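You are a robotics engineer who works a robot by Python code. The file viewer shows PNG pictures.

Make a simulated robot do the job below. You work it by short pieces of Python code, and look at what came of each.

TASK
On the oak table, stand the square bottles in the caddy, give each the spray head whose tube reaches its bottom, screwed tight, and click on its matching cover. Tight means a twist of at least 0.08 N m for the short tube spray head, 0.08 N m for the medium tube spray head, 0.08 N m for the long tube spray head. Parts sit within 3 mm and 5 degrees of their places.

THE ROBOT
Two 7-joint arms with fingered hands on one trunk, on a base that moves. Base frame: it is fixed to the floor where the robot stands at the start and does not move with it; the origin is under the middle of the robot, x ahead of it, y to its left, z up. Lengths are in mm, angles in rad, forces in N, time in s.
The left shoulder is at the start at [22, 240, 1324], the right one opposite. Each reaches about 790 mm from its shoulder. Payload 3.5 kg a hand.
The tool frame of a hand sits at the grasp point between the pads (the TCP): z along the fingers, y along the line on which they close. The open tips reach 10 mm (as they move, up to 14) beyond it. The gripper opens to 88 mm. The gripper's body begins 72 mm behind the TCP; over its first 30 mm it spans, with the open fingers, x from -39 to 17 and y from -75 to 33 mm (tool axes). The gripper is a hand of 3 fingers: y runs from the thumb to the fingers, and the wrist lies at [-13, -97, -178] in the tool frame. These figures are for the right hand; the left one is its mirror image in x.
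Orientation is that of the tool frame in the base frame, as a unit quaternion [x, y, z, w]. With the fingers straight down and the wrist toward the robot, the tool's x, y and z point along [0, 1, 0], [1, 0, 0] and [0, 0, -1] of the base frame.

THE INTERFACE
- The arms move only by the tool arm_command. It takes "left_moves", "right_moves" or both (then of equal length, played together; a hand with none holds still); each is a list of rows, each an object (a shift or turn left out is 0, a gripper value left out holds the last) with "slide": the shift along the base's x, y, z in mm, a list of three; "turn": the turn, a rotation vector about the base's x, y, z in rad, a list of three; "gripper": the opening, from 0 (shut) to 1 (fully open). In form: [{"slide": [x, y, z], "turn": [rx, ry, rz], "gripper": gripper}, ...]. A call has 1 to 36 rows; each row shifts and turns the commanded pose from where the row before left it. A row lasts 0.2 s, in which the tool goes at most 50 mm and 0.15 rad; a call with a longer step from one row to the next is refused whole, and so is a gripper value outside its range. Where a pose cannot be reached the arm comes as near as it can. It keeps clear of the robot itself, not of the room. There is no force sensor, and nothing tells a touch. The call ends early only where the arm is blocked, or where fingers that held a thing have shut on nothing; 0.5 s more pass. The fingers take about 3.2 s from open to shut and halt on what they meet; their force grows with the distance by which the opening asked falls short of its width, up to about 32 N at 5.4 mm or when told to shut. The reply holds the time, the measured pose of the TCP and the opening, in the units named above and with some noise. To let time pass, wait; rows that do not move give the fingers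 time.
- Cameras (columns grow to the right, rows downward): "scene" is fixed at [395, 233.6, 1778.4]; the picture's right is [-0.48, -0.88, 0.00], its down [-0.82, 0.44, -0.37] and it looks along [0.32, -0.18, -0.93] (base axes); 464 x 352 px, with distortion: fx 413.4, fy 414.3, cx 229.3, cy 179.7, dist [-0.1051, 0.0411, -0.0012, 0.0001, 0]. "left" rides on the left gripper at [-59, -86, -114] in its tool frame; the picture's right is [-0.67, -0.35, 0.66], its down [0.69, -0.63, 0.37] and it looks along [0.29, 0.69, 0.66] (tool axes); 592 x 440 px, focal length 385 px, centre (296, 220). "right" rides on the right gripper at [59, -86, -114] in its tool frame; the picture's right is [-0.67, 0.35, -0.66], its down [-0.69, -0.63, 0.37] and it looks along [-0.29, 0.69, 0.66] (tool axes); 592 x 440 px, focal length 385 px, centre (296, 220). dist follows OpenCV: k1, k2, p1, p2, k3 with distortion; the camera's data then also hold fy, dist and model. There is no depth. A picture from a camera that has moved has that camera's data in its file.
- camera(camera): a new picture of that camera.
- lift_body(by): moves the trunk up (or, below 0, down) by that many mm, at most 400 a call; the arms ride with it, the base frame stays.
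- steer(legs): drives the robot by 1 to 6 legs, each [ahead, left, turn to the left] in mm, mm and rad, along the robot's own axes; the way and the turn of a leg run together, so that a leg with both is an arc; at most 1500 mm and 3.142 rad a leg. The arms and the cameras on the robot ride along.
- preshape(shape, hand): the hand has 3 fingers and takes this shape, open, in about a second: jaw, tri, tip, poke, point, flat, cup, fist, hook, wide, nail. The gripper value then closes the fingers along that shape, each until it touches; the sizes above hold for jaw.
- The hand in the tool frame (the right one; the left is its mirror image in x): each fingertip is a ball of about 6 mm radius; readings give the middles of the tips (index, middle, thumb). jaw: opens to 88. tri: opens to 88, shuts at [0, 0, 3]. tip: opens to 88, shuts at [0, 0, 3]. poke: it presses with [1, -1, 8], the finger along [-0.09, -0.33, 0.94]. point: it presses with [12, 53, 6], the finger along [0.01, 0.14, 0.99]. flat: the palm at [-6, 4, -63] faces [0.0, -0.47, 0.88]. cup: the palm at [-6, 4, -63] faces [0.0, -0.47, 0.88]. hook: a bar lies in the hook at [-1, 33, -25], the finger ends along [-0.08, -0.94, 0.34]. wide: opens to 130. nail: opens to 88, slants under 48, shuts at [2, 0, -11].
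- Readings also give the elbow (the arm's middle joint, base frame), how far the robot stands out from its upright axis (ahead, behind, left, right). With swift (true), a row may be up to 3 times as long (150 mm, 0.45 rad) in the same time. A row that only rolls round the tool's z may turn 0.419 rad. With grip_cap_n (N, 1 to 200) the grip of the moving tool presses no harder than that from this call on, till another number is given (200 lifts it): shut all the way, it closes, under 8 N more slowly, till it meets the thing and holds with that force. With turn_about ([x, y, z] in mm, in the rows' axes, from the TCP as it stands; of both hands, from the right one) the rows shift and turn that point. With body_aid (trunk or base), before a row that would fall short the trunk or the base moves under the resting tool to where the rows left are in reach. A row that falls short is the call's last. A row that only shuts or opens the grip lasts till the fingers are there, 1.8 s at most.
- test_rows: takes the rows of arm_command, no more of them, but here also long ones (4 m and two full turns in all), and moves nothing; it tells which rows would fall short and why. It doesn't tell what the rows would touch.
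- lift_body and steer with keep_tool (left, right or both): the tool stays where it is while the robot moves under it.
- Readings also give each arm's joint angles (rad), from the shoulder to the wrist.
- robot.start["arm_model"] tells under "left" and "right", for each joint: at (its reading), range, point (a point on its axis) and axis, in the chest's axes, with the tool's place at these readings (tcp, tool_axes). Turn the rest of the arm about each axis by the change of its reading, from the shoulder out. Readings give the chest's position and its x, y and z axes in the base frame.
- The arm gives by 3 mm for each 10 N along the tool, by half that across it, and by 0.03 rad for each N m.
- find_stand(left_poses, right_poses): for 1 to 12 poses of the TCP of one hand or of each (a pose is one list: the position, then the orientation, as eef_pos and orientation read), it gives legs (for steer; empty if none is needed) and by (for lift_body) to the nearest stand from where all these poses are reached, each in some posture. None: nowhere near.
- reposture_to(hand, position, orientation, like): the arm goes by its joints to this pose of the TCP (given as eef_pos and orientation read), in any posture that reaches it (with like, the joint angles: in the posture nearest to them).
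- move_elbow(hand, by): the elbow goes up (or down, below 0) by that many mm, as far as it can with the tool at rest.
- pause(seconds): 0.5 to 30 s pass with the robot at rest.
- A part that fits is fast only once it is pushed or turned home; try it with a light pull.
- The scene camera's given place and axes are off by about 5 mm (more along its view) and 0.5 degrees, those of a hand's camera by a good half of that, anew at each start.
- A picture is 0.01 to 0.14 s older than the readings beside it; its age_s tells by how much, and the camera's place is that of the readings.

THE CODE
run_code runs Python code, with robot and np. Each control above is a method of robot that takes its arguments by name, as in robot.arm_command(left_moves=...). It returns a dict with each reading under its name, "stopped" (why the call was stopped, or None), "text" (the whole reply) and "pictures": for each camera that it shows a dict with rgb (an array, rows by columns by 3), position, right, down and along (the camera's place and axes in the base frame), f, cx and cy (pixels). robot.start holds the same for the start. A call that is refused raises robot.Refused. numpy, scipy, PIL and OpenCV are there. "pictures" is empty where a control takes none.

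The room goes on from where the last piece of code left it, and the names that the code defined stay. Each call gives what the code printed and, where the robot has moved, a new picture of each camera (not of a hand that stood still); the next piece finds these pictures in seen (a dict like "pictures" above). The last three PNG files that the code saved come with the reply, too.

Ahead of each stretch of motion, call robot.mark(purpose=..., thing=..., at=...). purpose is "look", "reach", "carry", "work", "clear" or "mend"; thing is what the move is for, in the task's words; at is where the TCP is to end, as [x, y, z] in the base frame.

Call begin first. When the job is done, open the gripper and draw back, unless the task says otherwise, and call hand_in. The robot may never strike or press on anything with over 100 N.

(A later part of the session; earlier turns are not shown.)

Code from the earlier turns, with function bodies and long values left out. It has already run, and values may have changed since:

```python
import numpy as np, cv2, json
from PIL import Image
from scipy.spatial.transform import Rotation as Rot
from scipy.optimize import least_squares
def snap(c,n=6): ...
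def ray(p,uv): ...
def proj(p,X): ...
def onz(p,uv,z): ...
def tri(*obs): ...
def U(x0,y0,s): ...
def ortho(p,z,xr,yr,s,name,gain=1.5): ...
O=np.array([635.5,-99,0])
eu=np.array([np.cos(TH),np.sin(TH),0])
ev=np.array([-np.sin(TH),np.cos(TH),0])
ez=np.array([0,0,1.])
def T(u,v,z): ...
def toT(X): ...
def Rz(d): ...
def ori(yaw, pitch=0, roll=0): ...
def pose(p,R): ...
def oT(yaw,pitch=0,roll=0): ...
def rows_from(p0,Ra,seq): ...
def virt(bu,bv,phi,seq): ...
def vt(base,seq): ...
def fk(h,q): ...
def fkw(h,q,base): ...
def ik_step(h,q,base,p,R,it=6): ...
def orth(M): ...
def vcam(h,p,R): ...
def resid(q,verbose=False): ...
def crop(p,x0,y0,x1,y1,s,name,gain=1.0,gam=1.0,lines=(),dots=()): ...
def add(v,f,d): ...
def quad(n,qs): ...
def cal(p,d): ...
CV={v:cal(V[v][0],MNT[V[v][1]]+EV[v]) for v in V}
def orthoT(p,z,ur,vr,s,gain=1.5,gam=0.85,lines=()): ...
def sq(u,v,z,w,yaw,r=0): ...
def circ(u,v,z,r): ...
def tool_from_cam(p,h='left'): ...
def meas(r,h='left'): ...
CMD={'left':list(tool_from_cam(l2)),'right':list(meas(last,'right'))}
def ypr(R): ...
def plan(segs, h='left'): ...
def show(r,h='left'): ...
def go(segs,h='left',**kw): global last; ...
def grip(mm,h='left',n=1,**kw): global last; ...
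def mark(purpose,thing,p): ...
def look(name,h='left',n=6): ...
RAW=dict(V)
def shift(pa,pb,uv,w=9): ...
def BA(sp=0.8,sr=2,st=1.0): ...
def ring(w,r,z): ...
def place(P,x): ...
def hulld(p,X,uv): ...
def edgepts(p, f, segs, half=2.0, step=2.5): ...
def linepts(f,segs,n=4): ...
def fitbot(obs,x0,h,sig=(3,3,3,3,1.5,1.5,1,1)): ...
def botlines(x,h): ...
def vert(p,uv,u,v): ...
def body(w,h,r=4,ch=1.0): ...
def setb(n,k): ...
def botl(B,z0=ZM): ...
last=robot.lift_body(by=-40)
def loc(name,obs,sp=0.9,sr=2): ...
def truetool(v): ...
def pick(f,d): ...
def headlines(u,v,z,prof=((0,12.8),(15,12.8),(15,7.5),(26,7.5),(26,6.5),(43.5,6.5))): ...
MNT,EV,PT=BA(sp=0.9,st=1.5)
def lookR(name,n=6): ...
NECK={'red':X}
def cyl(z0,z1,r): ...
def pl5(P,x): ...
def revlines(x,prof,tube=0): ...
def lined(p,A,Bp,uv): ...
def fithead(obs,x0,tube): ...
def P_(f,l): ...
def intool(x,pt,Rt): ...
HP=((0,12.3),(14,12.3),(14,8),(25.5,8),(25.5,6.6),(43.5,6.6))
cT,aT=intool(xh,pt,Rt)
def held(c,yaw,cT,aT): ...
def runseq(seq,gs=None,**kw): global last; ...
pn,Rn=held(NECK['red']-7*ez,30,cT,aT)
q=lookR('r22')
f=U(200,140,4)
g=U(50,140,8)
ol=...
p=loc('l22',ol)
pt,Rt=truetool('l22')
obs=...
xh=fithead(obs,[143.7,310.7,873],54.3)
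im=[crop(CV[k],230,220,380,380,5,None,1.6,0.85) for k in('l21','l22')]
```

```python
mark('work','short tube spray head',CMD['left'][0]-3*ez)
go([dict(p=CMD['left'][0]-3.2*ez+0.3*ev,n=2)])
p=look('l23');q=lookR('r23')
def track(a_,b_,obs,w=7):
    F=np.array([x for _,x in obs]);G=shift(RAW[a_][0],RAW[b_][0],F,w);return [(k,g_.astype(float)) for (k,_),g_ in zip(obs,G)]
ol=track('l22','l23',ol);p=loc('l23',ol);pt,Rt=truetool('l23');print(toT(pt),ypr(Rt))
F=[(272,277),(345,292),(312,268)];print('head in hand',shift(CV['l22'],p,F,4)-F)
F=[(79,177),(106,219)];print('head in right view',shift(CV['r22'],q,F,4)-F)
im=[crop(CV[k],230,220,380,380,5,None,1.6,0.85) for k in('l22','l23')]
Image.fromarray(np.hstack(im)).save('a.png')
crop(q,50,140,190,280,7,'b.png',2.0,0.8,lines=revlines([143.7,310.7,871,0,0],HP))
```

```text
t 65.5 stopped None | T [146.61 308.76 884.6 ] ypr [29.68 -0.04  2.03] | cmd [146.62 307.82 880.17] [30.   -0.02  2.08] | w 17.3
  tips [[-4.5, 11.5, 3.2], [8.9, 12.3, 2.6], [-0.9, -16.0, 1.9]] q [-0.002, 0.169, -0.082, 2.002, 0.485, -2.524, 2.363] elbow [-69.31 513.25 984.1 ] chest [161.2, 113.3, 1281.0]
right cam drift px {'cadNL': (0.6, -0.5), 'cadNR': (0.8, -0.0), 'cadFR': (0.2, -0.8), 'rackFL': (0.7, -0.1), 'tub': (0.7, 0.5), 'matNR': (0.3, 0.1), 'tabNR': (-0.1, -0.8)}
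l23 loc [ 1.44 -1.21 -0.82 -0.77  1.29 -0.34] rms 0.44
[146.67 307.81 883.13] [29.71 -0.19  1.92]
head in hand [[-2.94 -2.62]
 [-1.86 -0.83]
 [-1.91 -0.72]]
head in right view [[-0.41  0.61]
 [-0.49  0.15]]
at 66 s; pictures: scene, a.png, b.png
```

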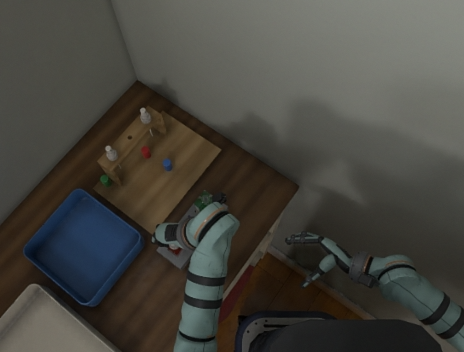

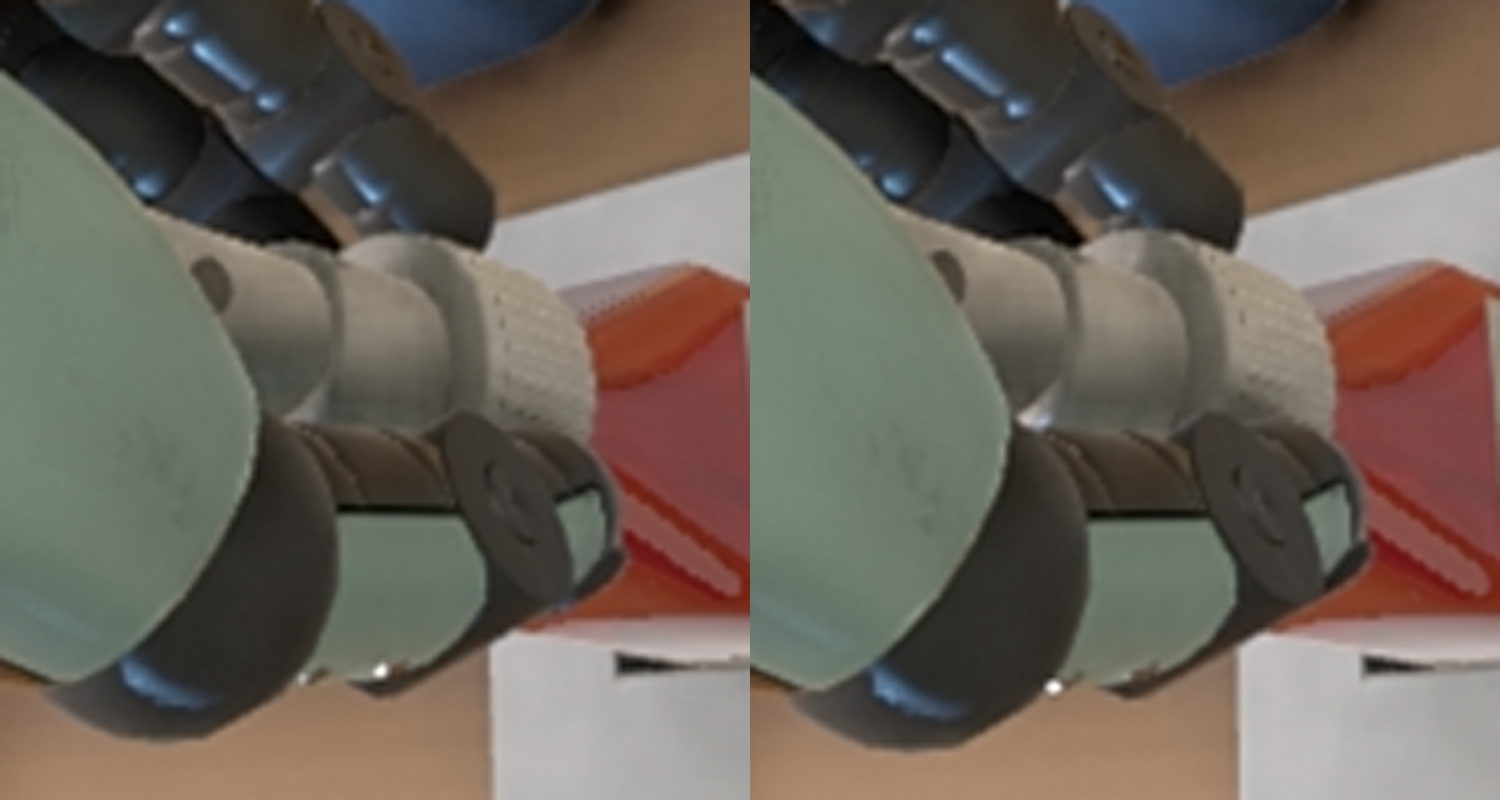

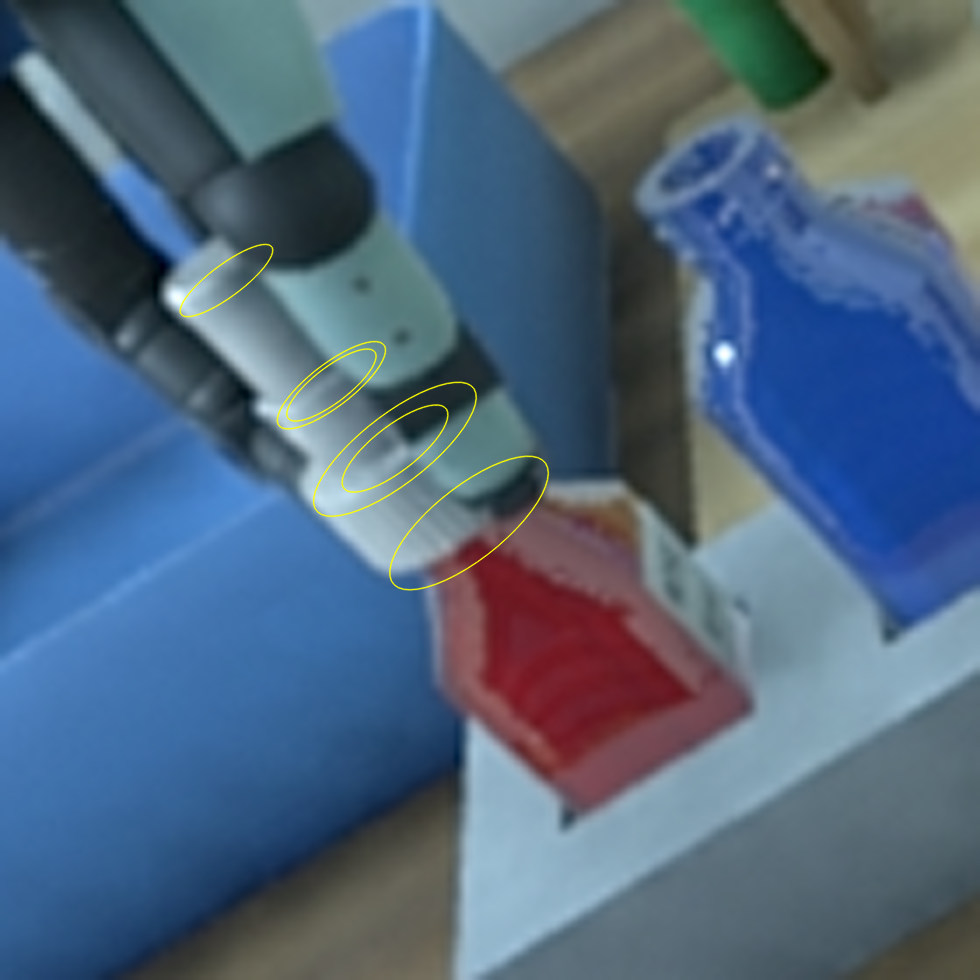

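```python
def screw(deg,dz,cT,shiftxy=(0,0),**kw):
    p0,Ra=CMD['left'];c=p0+Ra@cT
    n=int(np.ceil(abs(np.radians(deg))/0.14))+1
    w=np.ones(n);w[0]=w[-1]=0.5;s=np.cumsum(w)/w.sum()
    seq=[(c+x*(dz*ez+shiftxy[0]*eu+shiftxy[1]*ev)-Rz(deg*x)@Ra@cT,Rz(deg*x)@Ra) for x in s]
    runseq(seq,**kw)
def view(n,prev,box=(50,120,310,300),zc=None):
    p=look('l%d'%n,n=4);q=lookR('r%d'%n,4)
    Image.fromarray(np.hstack([crop(CV[k],230,220,380,380,5,None,1.6,0.85) for k in(prev,'l%d'%n)])).save('a.png')
    crop(q,*box,1400/(box[2]-box[0]),'b.png',2.0,0.8,lines=revlines([*zc,0,0],(HP[0],HP[-1])) if zc is not None else ())
    return p,q
cT=np.array([3.7,-0.85,10])
screw(-120,0,cT)
p,q=view(24,'l23',zc=(143.7,310.7,873.5))
```

```text
t 69.1 stopped None | T [139.19 310.61 882.1 ] ypr [-90.01   0.     2.11] | cmd [139.79 310.06 880.17] [-90.    -0.02   2.08] | w 17.9
  tips [[-4.5, 11.5, 3.2], [8.9, 13.6, 2.9], [-0.1, -14.6, 1.8]] q [0.154, 1.478, -0.878, 2.059, 0.845, -0.408, 0.49] elbow [ 147.78  634.61 1236.2 ] chest [162.3, 114.9, 1281.6]
right cam drift px {'cadNL': (1.9, -2.0), 'cadNR': (2.2, 1.0), 'cadFR': (0.8, -0.7), 'rackFL': (1.2, -0.8), 'tub': (-29.3, -21.0), 'matNR': (0.0, -0.1), 'tabNR': (1.2, -0.1)}
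at 69 s; pictures: scene, left, a.png, b.png
```

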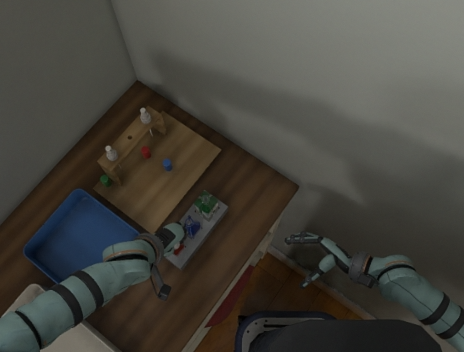

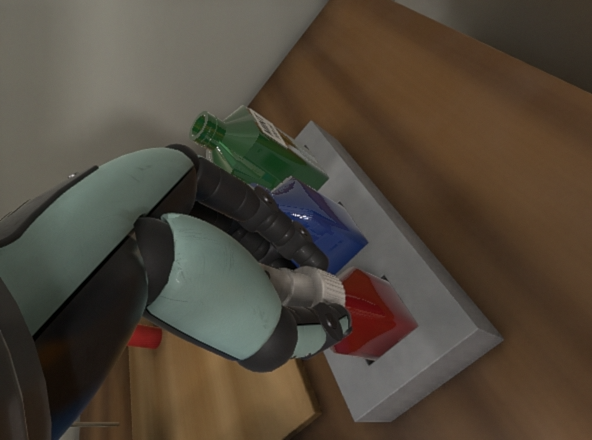

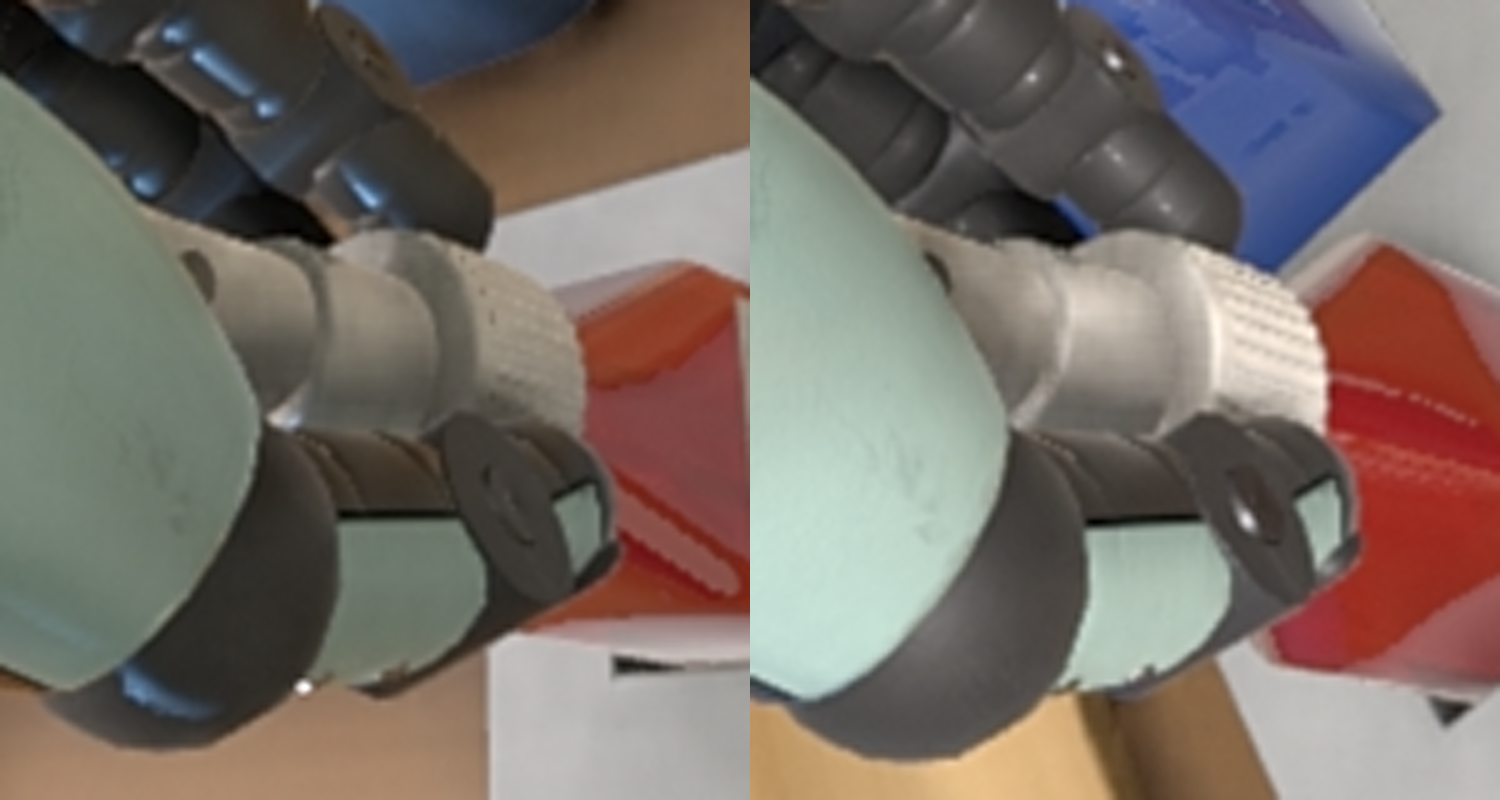

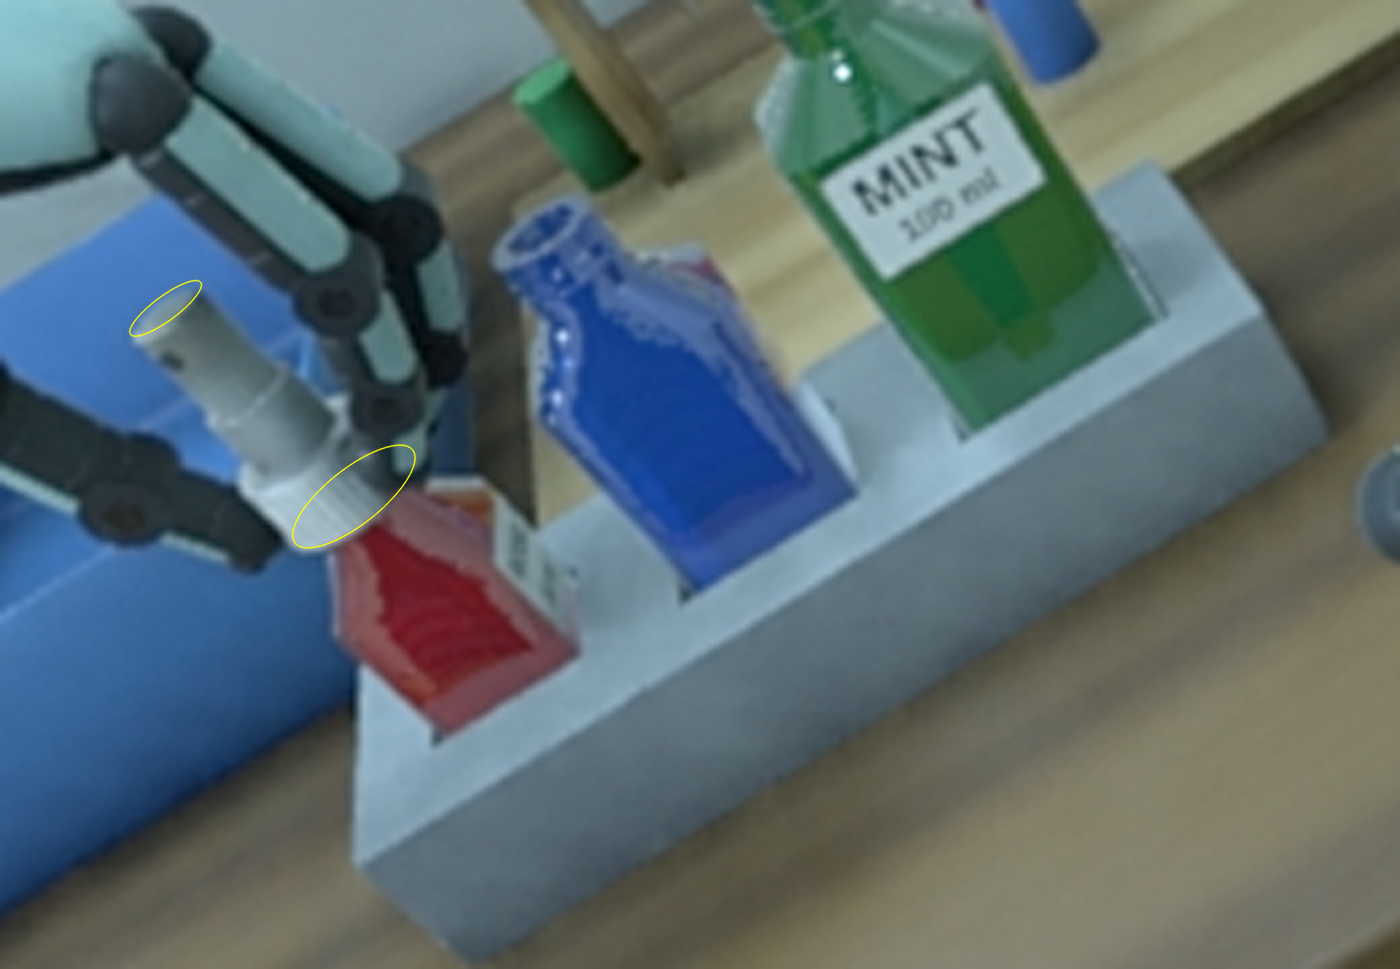

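```python
crop(p,240,100,520,440,3.5,'a.png',1.5,0.9,dots=[np.array(list(PT.values()))])
crop(q,60,0,360,170,5,'b.png',2.0,0.8,dots=[np.array(list(PT.values()))])
pr,Rr=meas(last,'right');print(toT(pr),last['right_fingertips'])
for k in('r11','r16'):
    a_,b_=tool_from_cam(cal(RAW[k][0],EV[k]),'right');print(toT(a_))
print([ (Rot.from_quat(RAW[k][0]['st']['right_orientation']).as_matrix().T@(RAW[k][0]['position']-RAW[k][0]['st']['right_eef_pos'])) for k in RAW if k[0]=='r' and 'st' in RAW[k][0]])
mid=np.array([-9,49.7,2.9])
for dy in(0,5,10):
    Rn=Rz(dy)@Rr;pn=T(111.5,163.5,838)-Rn@mid
    print(dy,robot.test_rows(right_moves=rows_from(pr,Rr,[(pn+10*ez,Rn),(pn-3*ez,Rn)]))['text'].split('\n')[0][:200])
    cm=vcam('right',pn,Rn);print(toT(cm['position']),'wrist',toT(pn+Rn@[-13,-97,-178]),proj(cm,[T(144,311,872),T(144,311,917),T(143,255,888),T(143,255,935),T(143,195,905),T(143,195,950)]).round().tolist())
```

```text
[-93.8  194.44 908.9 ] [[5.0, 49.0, 2.5], [-8.8, 49.7, 2.9], [0.2, -49.5, 1.3]]
[-95.75 195.46 909.67]
[-95.77 195.26 909.19]
[array([  57.18,  -84.8 , -114.46]), array([  59.06,  -85.31, -115.48]), array([  56.94,  -85.71, -113.74]), array([  57.55,  -85.17, -115.59]), array([  57.58,  -85.08, -115.58]), array([  59.38,  -87.05, -114.73]), array([  59.4 ,  -86.95, -114.71]), array([  59.66,  -86.81, -114.69]), array([  59.4 ,  -86.95, -114.71]), array([  57.48,  -85.64, -116.58]), array([  57.02,  -85.2 , -113.74]), array([  58.55,  -84.58, -113.47]), array([  56.62,  -85.46, -113.55]), array([  57.82,  -84.69, -114.11]), array([  57.82,  -84.69, -114.11]), array([  55.98,  -84.18, -116.04]), array([  55.96,  -84.27, -116.06])]
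0 every row is in reach
[-31.4  178.23 962.92] wrist [-100.97  124.8   925.3 ] [[24.0, 305.0], [-65.0, 248.0], [97.0, 225.0], [11.0, 146.0], [184.0, 129.0], [114.0, 31.0]]
5 every row is in reach
[-32.14 165.72 962.92] wrist [-96.79 106.43 925.3 ] [[35.0, 285.0], [-47.0, 228.0], [104.0, 213.0], [22.0, 135.0], [189.0, 123.0], [121.0, 26.0]]
10 every row is in reach
[-31.79 153.19 962.92] wrist [-91.02  88.49 925.3 ] [[46.0, 266.0], [-30.0, 210.0], [111.0, 202.0], [34.0, 125.0], [194.0, 118.0], [128.0, 21.0]]
at 69 s; pictures: scene, a.png, b.png
```

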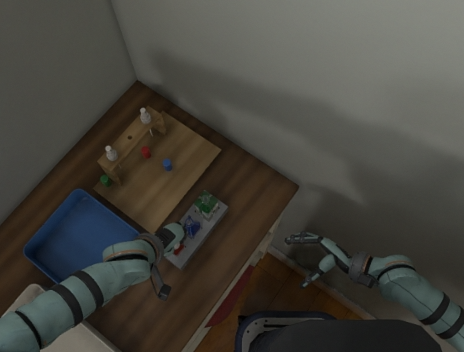

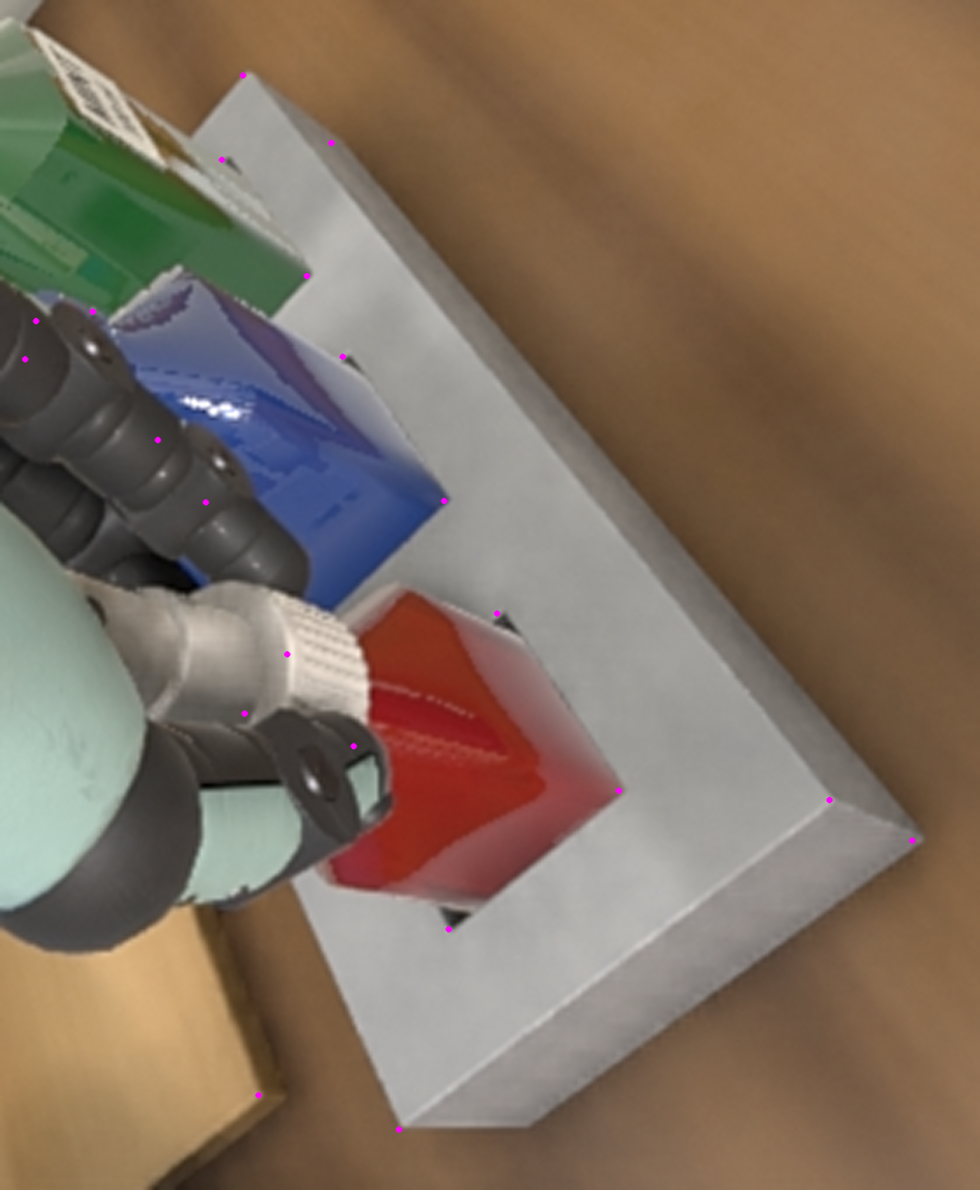

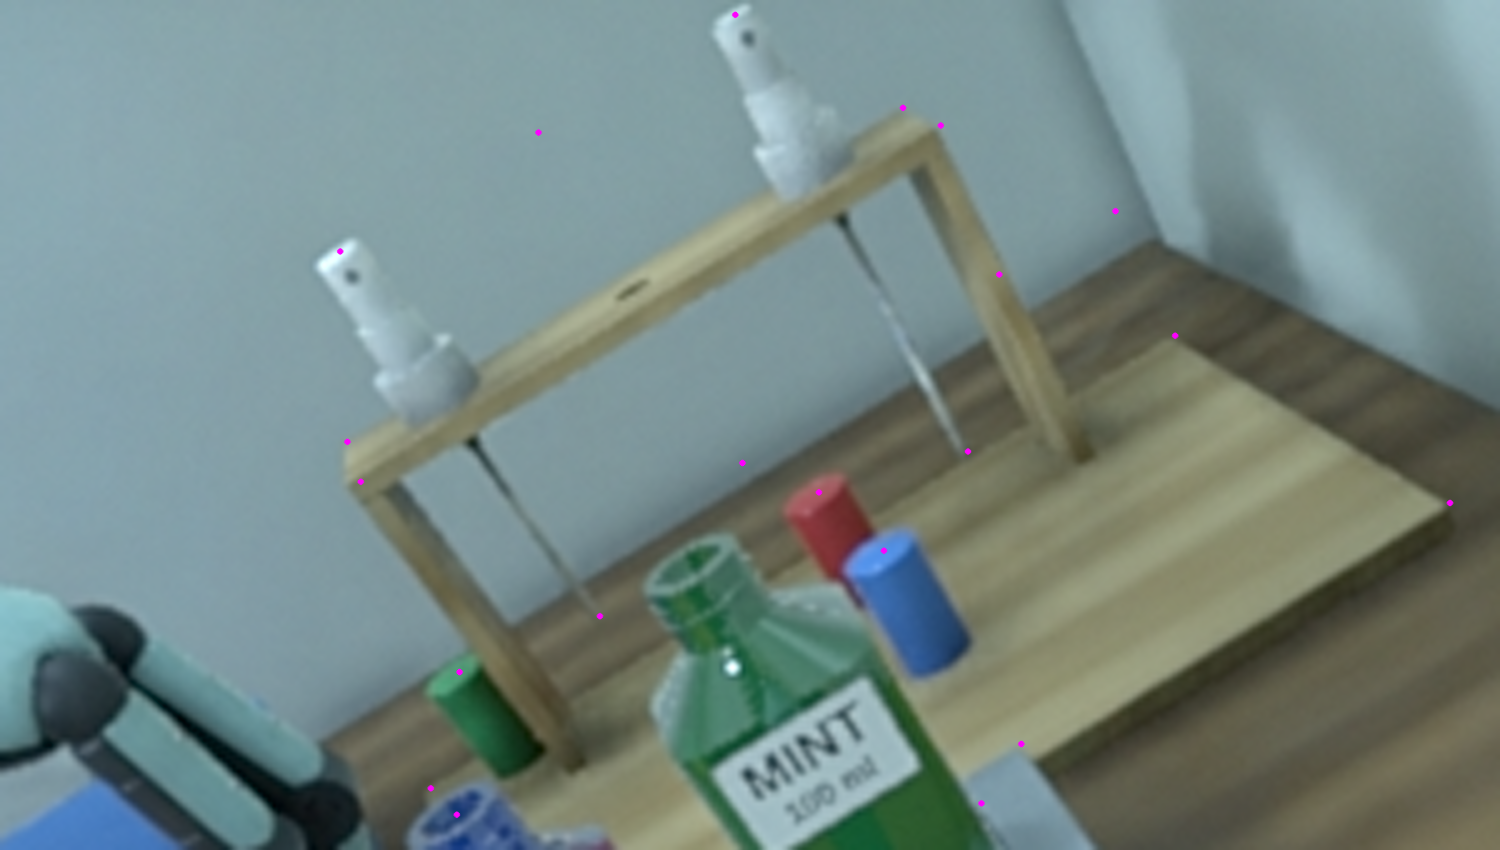

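```python
tg=np.array([T(144,323,872),T(144,321,921),T(143,255,938),T(143,205,955),T(143,185,955)])
hpR=np.array([(0,-50,1,10),(0,-55,-40,14),(-18,45,-40,10),(-24,25,-80,16),(-20,-30,-95,30),(-13,-97,-178,50),(59,-86,-114,28),(5,49,2.5,6)])
def evalR(w,v=False):
    Rn=Rot.from_rotvec(w).as_matrix()@Rr;pn=T(110,163.5,838)-Rn@mid
    P=toT(hpR[:,:3]@Rn.T+pn);uv=proj(vcam('right',pn,Rn),tg)
    if v: print(np.degrees(w),'\n',P,'\n',uv.round().tolist(),'finger dir',toT(O+Rn[:,2]));return pn,Rn
    return np.r_[np.minimum(uv-14,0).ravel()/5,np.minimum(P[:,2]-hpR[:,3]-825,0)/2,np.minimum(P[:,1]-hpR[:,3]-55,0)/2,w*5]
w=least_squares(evalR,np.zeros(3)).x
pnR,RnR=evalR(w,True)
print(robot.test_rows(right_moves=rows_from(pr,Rr,[(pnR+10*ez,RnR),(pnR-4*ez,RnR)]))['text'])
def fkc(h,q,r):
    p,R,P,A=fk(h,q);M=np.array(r['chest axes']).T;o=np.array(r['chest position']);return M@p+o,M@R,P@M.T+o,A@M.T
def sim(h,seq,q=None):
    q=np.array(last[h+'_joint angles'] if q is None else q,float);out=[]
    for p,R in seq:
        for _ in range(5):
            p1,R1,P,A=fkc(h,q,last);e=np.r_[(p-p1)/300,Rot.from_matrix(R@orth(R1).T).as_rotvec()]
            J=np.r_[np.cross(A,p1-P).T/300,A.T];q=q+J.T@np.linalg.solve(J@J.T+1e-4*np.eye(6),e)
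        out.append((q.copy(),toT(P[3]),toT(P[5])))
    return out
CMD['right']=[T(-95.7,195.3,909.4),Rr]
for o_ in sim('right',plan([dict(p=pnR+10*ez,R=RnR,n=8)],'right')[1]): print(*o_)
```

```text
[23.08 14.1  -5.  ] 
 [[  44.64  215.9   892.84]
 [  16.02  186.47  897.36]
 [  76.82  134.68  834.55]
 [  36.22  116.    840.77]
 [  -8.8   134.18  870.91]
 [-102.62  104.87  912.94]
 [ -27.03  130.82  967.84]
 [ 114.87  160.04  850.69]] 
 [[108.0, 400.0], [12.0, 393.0], [25.0, 286.0], [26.0, 178.0], [47.0, 134.0]] finger dir [ 0.62  0.79 -0.05]
every row is in reach
right fingertips at the last pose, as now bent (base frame): [[670.0, 94.0, 846.0], [664.0, 96.0, 833.0], [582.0, 115.0, 888.0]]
[ 0.08  0.31 -0.83  1.83  0.96 -0.64  1.02] [-551.14  154.66  989.84] [-265.74  123.84  978.34]
[ 0.12  0.27 -0.83  1.75  1.   -0.62  1.03] [-532.41  151.71  988.61] [-247.22  121.11  972.39]
[ 0.19  0.21 -0.84  1.63  1.06 -0.59  1.03] [-504.16  146.68  989.15] [-219.55  117.29  963.33]
[ 0.27  0.13 -0.85  1.47  1.16 -0.53  1.  ] [-470.08  139.74  993.68] [-187.01  113.22  952.42]
[ 0.37  0.06 -0.87  1.29  1.33 -0.47  0.92] [-434.21  132.88 1002.84] [-154.55  109.63  941.33]
[ 0.45 -0.02 -0.87  1.1   1.54 -0.44  0.77] [-401.28  132.99 1013.55] [-127.09  106.99  931.81]
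[ 0.49 -0.1  -0.81  0.96  1.69 -0.46  0.63] [-377.07  140.77 1021.89] [-108.78  105.43  925.41]
[ 0.51 -0.13 -0.78  0.9   1.74 -0.48  0.58] [-367.83  144.67 1025.52] [-102.35  104.92  923.15]
at 69 s; pictures: scene
```

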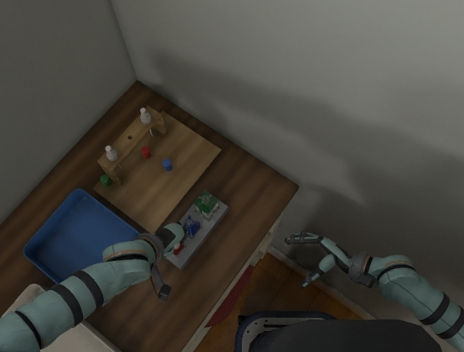

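```python
pnR,RnR=evalR(w*0.55,True)
mark('reach','caddy',pnR)
go([dict(p=pnR+8*ez,R=RnR,n=9)],h='right')
q=look('r25','right')
crop(q,0,60,420,440,3.4,'a.png',2.0,0.8,dots=[np.array(list(PT.values()))])
```

```text
[12.69  7.76 -2.75] 
 [[  41.33  223.46  879.4 ]
 [  13.7   194.47  889.47]
 [  78.    133.25  840.07]
 [  37.96  114.62  849.33]
 [  -8.49  136.83  874.15]
 [-102.26  113.11  919.65]
 [ -29.16  153.06  969.26]
 [ 114.65  162.97  851.22]] 
 [[58.0, 371.0], [-42.0, 341.0], [6.0, 225.0], [40.0, 110.0], [74.0, 70.0]] finger dir [ 0.59  0.78 -0.21]
t 71.8 stopped None | T [ 76.59 191.98 868.9 ] ypr [-95.92 -57.03  67.26] | cmd [ 76.36 191.66 871.2 ] [-96.85 -57.92  67.22] | w 87.9
  tips [[5.0, 49.0, 2.5], [-8.8, 49.7, 2.9], [0.2, -49.5, 1.3]] q [0.56, -0.058, -0.96, 0.965, 1.646, -0.323, 0.562] elbow [-371.69  122.05 1027.7 ] chest [161.5, 114.9, 1279.0]
at 72 s; pictures: scene, right, a.png
```

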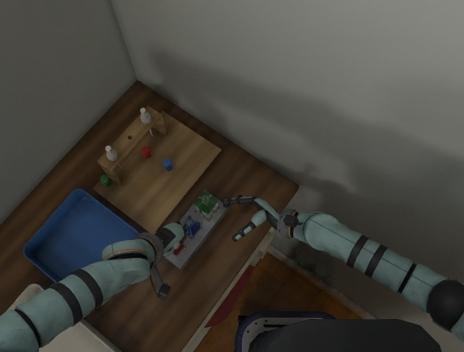

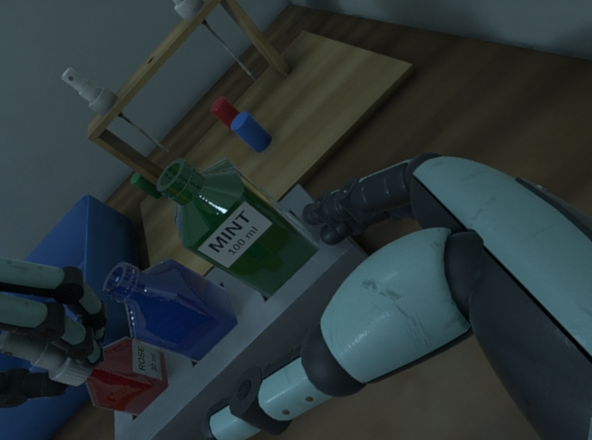

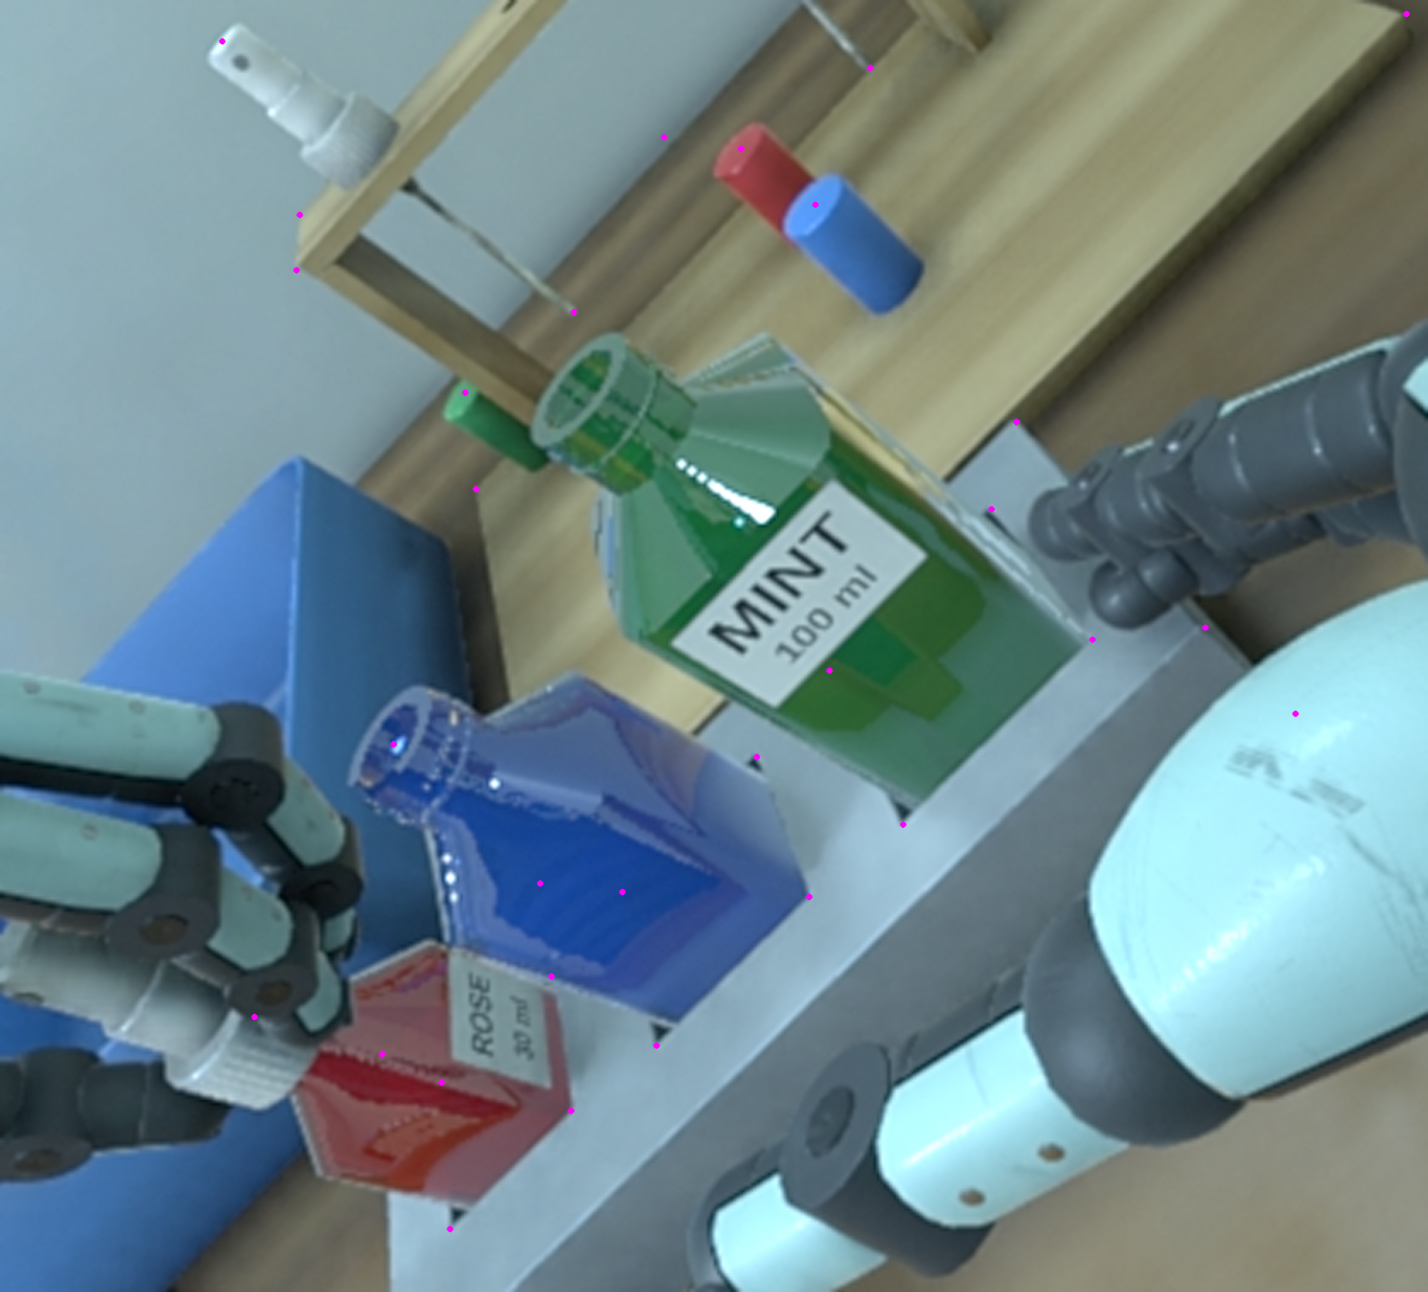

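```python
g=U(0,60,3.4)
orr=pick(g,{'h1':(226,42),'rackFL':(301,217),'redcov':(739,149),'bluecov':(814,205),'matFL':(476,489),'matNR':(1408,14),'cadFR':(1017,420),'cadNR':(1206,629),'LNL':(903,825),'LNR':(1093,640),'MNL':(656,1046),'MNR':(810,897),'SNL':(452,1229),'SNR':(572,1110)})
q=loc('r25',orr)
prr,Rrr=tool_from_cam(cal(RAW['r25'][0],EV['r25']),'right');print('tip from pose',toT(prr+Rrr@mid))
o_,d_=ray(q,g(1126,592));print('tip seen',toT(o_+d_*np.linalg.norm(prr+Rrr@mid-o_)))
p=look('l25');crop(p,240,60,520,340,4,'a.png',1.5,0.9,dots=[prr+Rrr@mid,T(110,163.5,832)]);show(last)
```

```text
r25 loc [ 0.03 -0.11 -0.11  0.11 -0.79  0.21] rms 0.32
tip from pose [110.69 162.83 845.57]
tip seen [110.36 163.76 845.3 ]
t 71.8 stopped None | T [139.55 310.44 882.1 ] ypr [-90.01  -0.13   2.03] | cmd [139.79 310.06 880.17] [-90.    -0.02   2.08] | w 17.9
  tips [[-4.5, 11.5, 3.2], [8.9, 13.6, 2.9], [-0.1, -14.6, 1.8]] q [0.154, 1.482, -0.876, 2.063, 0.845, -0.41, 0.492] elbow [ 147.78  634.61 1236.2 ] chest [161.5, 114.9, 1279.0]
at 72 s; pictures: a.png
```

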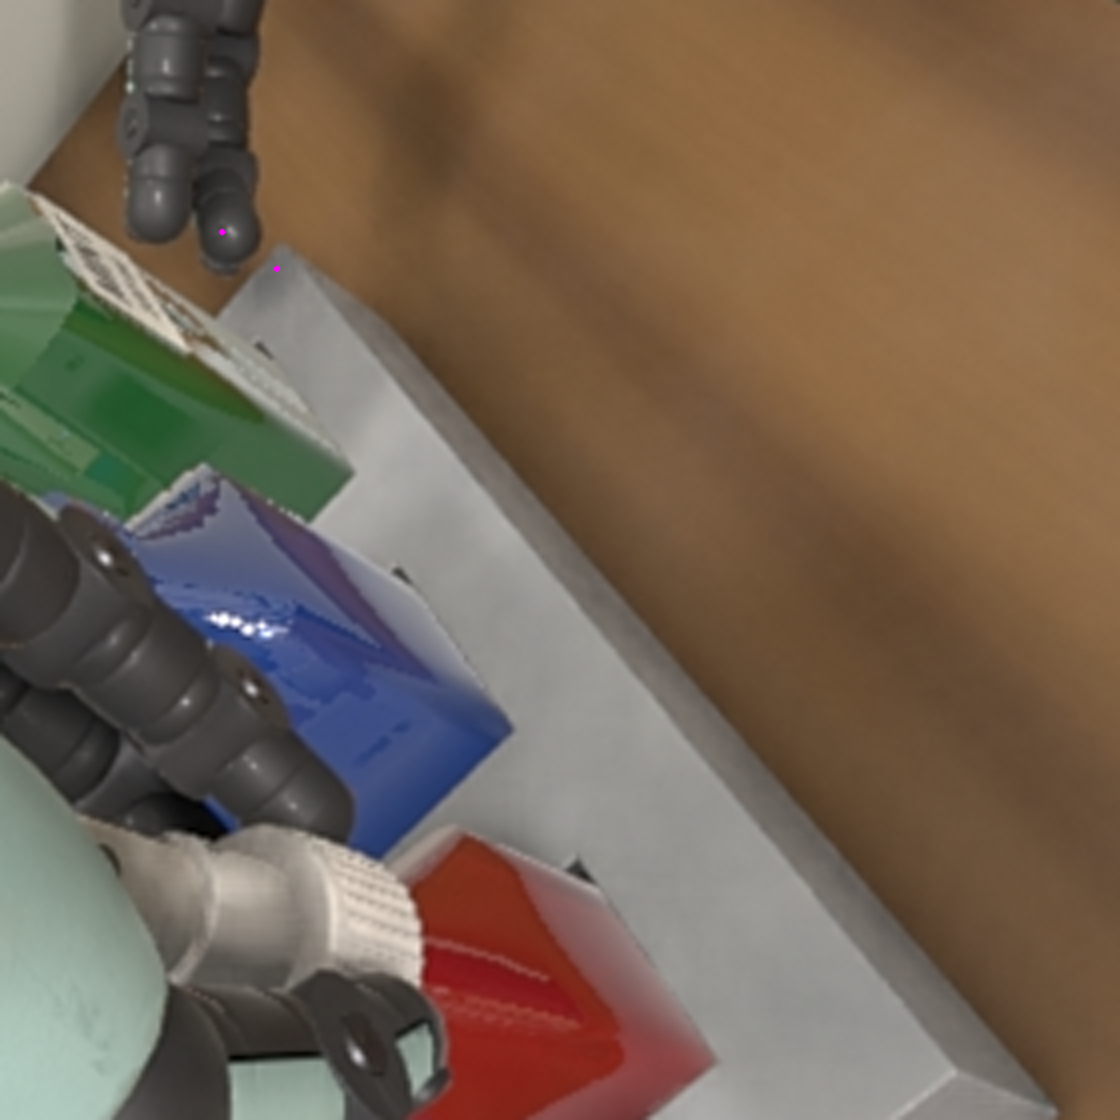

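```python
mark('work','caddy (held steady for screwing)',CMD['right'][0]-10*ez)
go([dict(p=CMD['right'][0]-10*ez+1.5*eu+1*ev,n=3)],h='right')
q=look('r26','right');orr=track('r25','r26',orr);q=loc('r26',orr)
prr,Rrr=tool_from_cam(cal(RAW['r26'][0],EV['r26']),'right');print('tip from pose',toT(prr+Rrr@mid))
RREF=q;RK=[(k,x) for k,x in orr if k in('rackFL','matNR','cadFR','LNL','MNL','SNL')]
mark('work','short tube spray head',CMD['left'][0])
screw(-90,-0.3,cT)
p,q=view(27,'l24',box=(0,170,380,440),zc=(143.7,310.7,873.5))
```

```text
t 72.9 stopped None | T [ 78.69 192.21 859.7 ] ypr [-95.98 -56.98  67.52] | cmd [ 77.86 192.66 861.2 ] [-96.85 -57.92  67.22] | w 87.4
  tips [[5.0, 49.0, 2.5], [-7.3, 48.8, 2.9], [0.2, -49.5, 1.3]] q [0.572, -0.079, -0.969, 0.897, 1.813, -0.309, 0.384] elbow [-365.65  128.05 1032.1 ] chest [161.2, 114.8, 1279.4]
r26 loc [-0.81  0.58  0.19 -1.35 -0.94 -0.59] rms 2.55
tip from pose [112.48 163.7  837.55]
t 76.0 stopped None | T [141.47 314.95 882.3 ] ypr [-180.13    0.12    2.38] | cmd [142.99 314.97 879.87] [-180.     -0.02    2.08] | w 18.2
  tips [[-5.4, 11.3, 3.3], [8.9, 13.6, 2.9], [-0.1, -14.6, 1.8]] q [0.679, 1.3, -1.203, 1.597, 2.466, -1.386, -1.663] elbow [ 177.58  543.21 1220.9 ] chest [161.8, 114.6, 1279.0]
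right cam drift px {'rackFL': (2.6, 2.1), 'matNR': (0.8, 2.8), 'cadFR': (0.9, 2.2), 'LNL': (1.5, 2.4), 'MNL': (1.8, 2.5), 'SNL': (1.2, 2.9)}
at 76 s; pictures: scene, right, left, a.png, b.png
```

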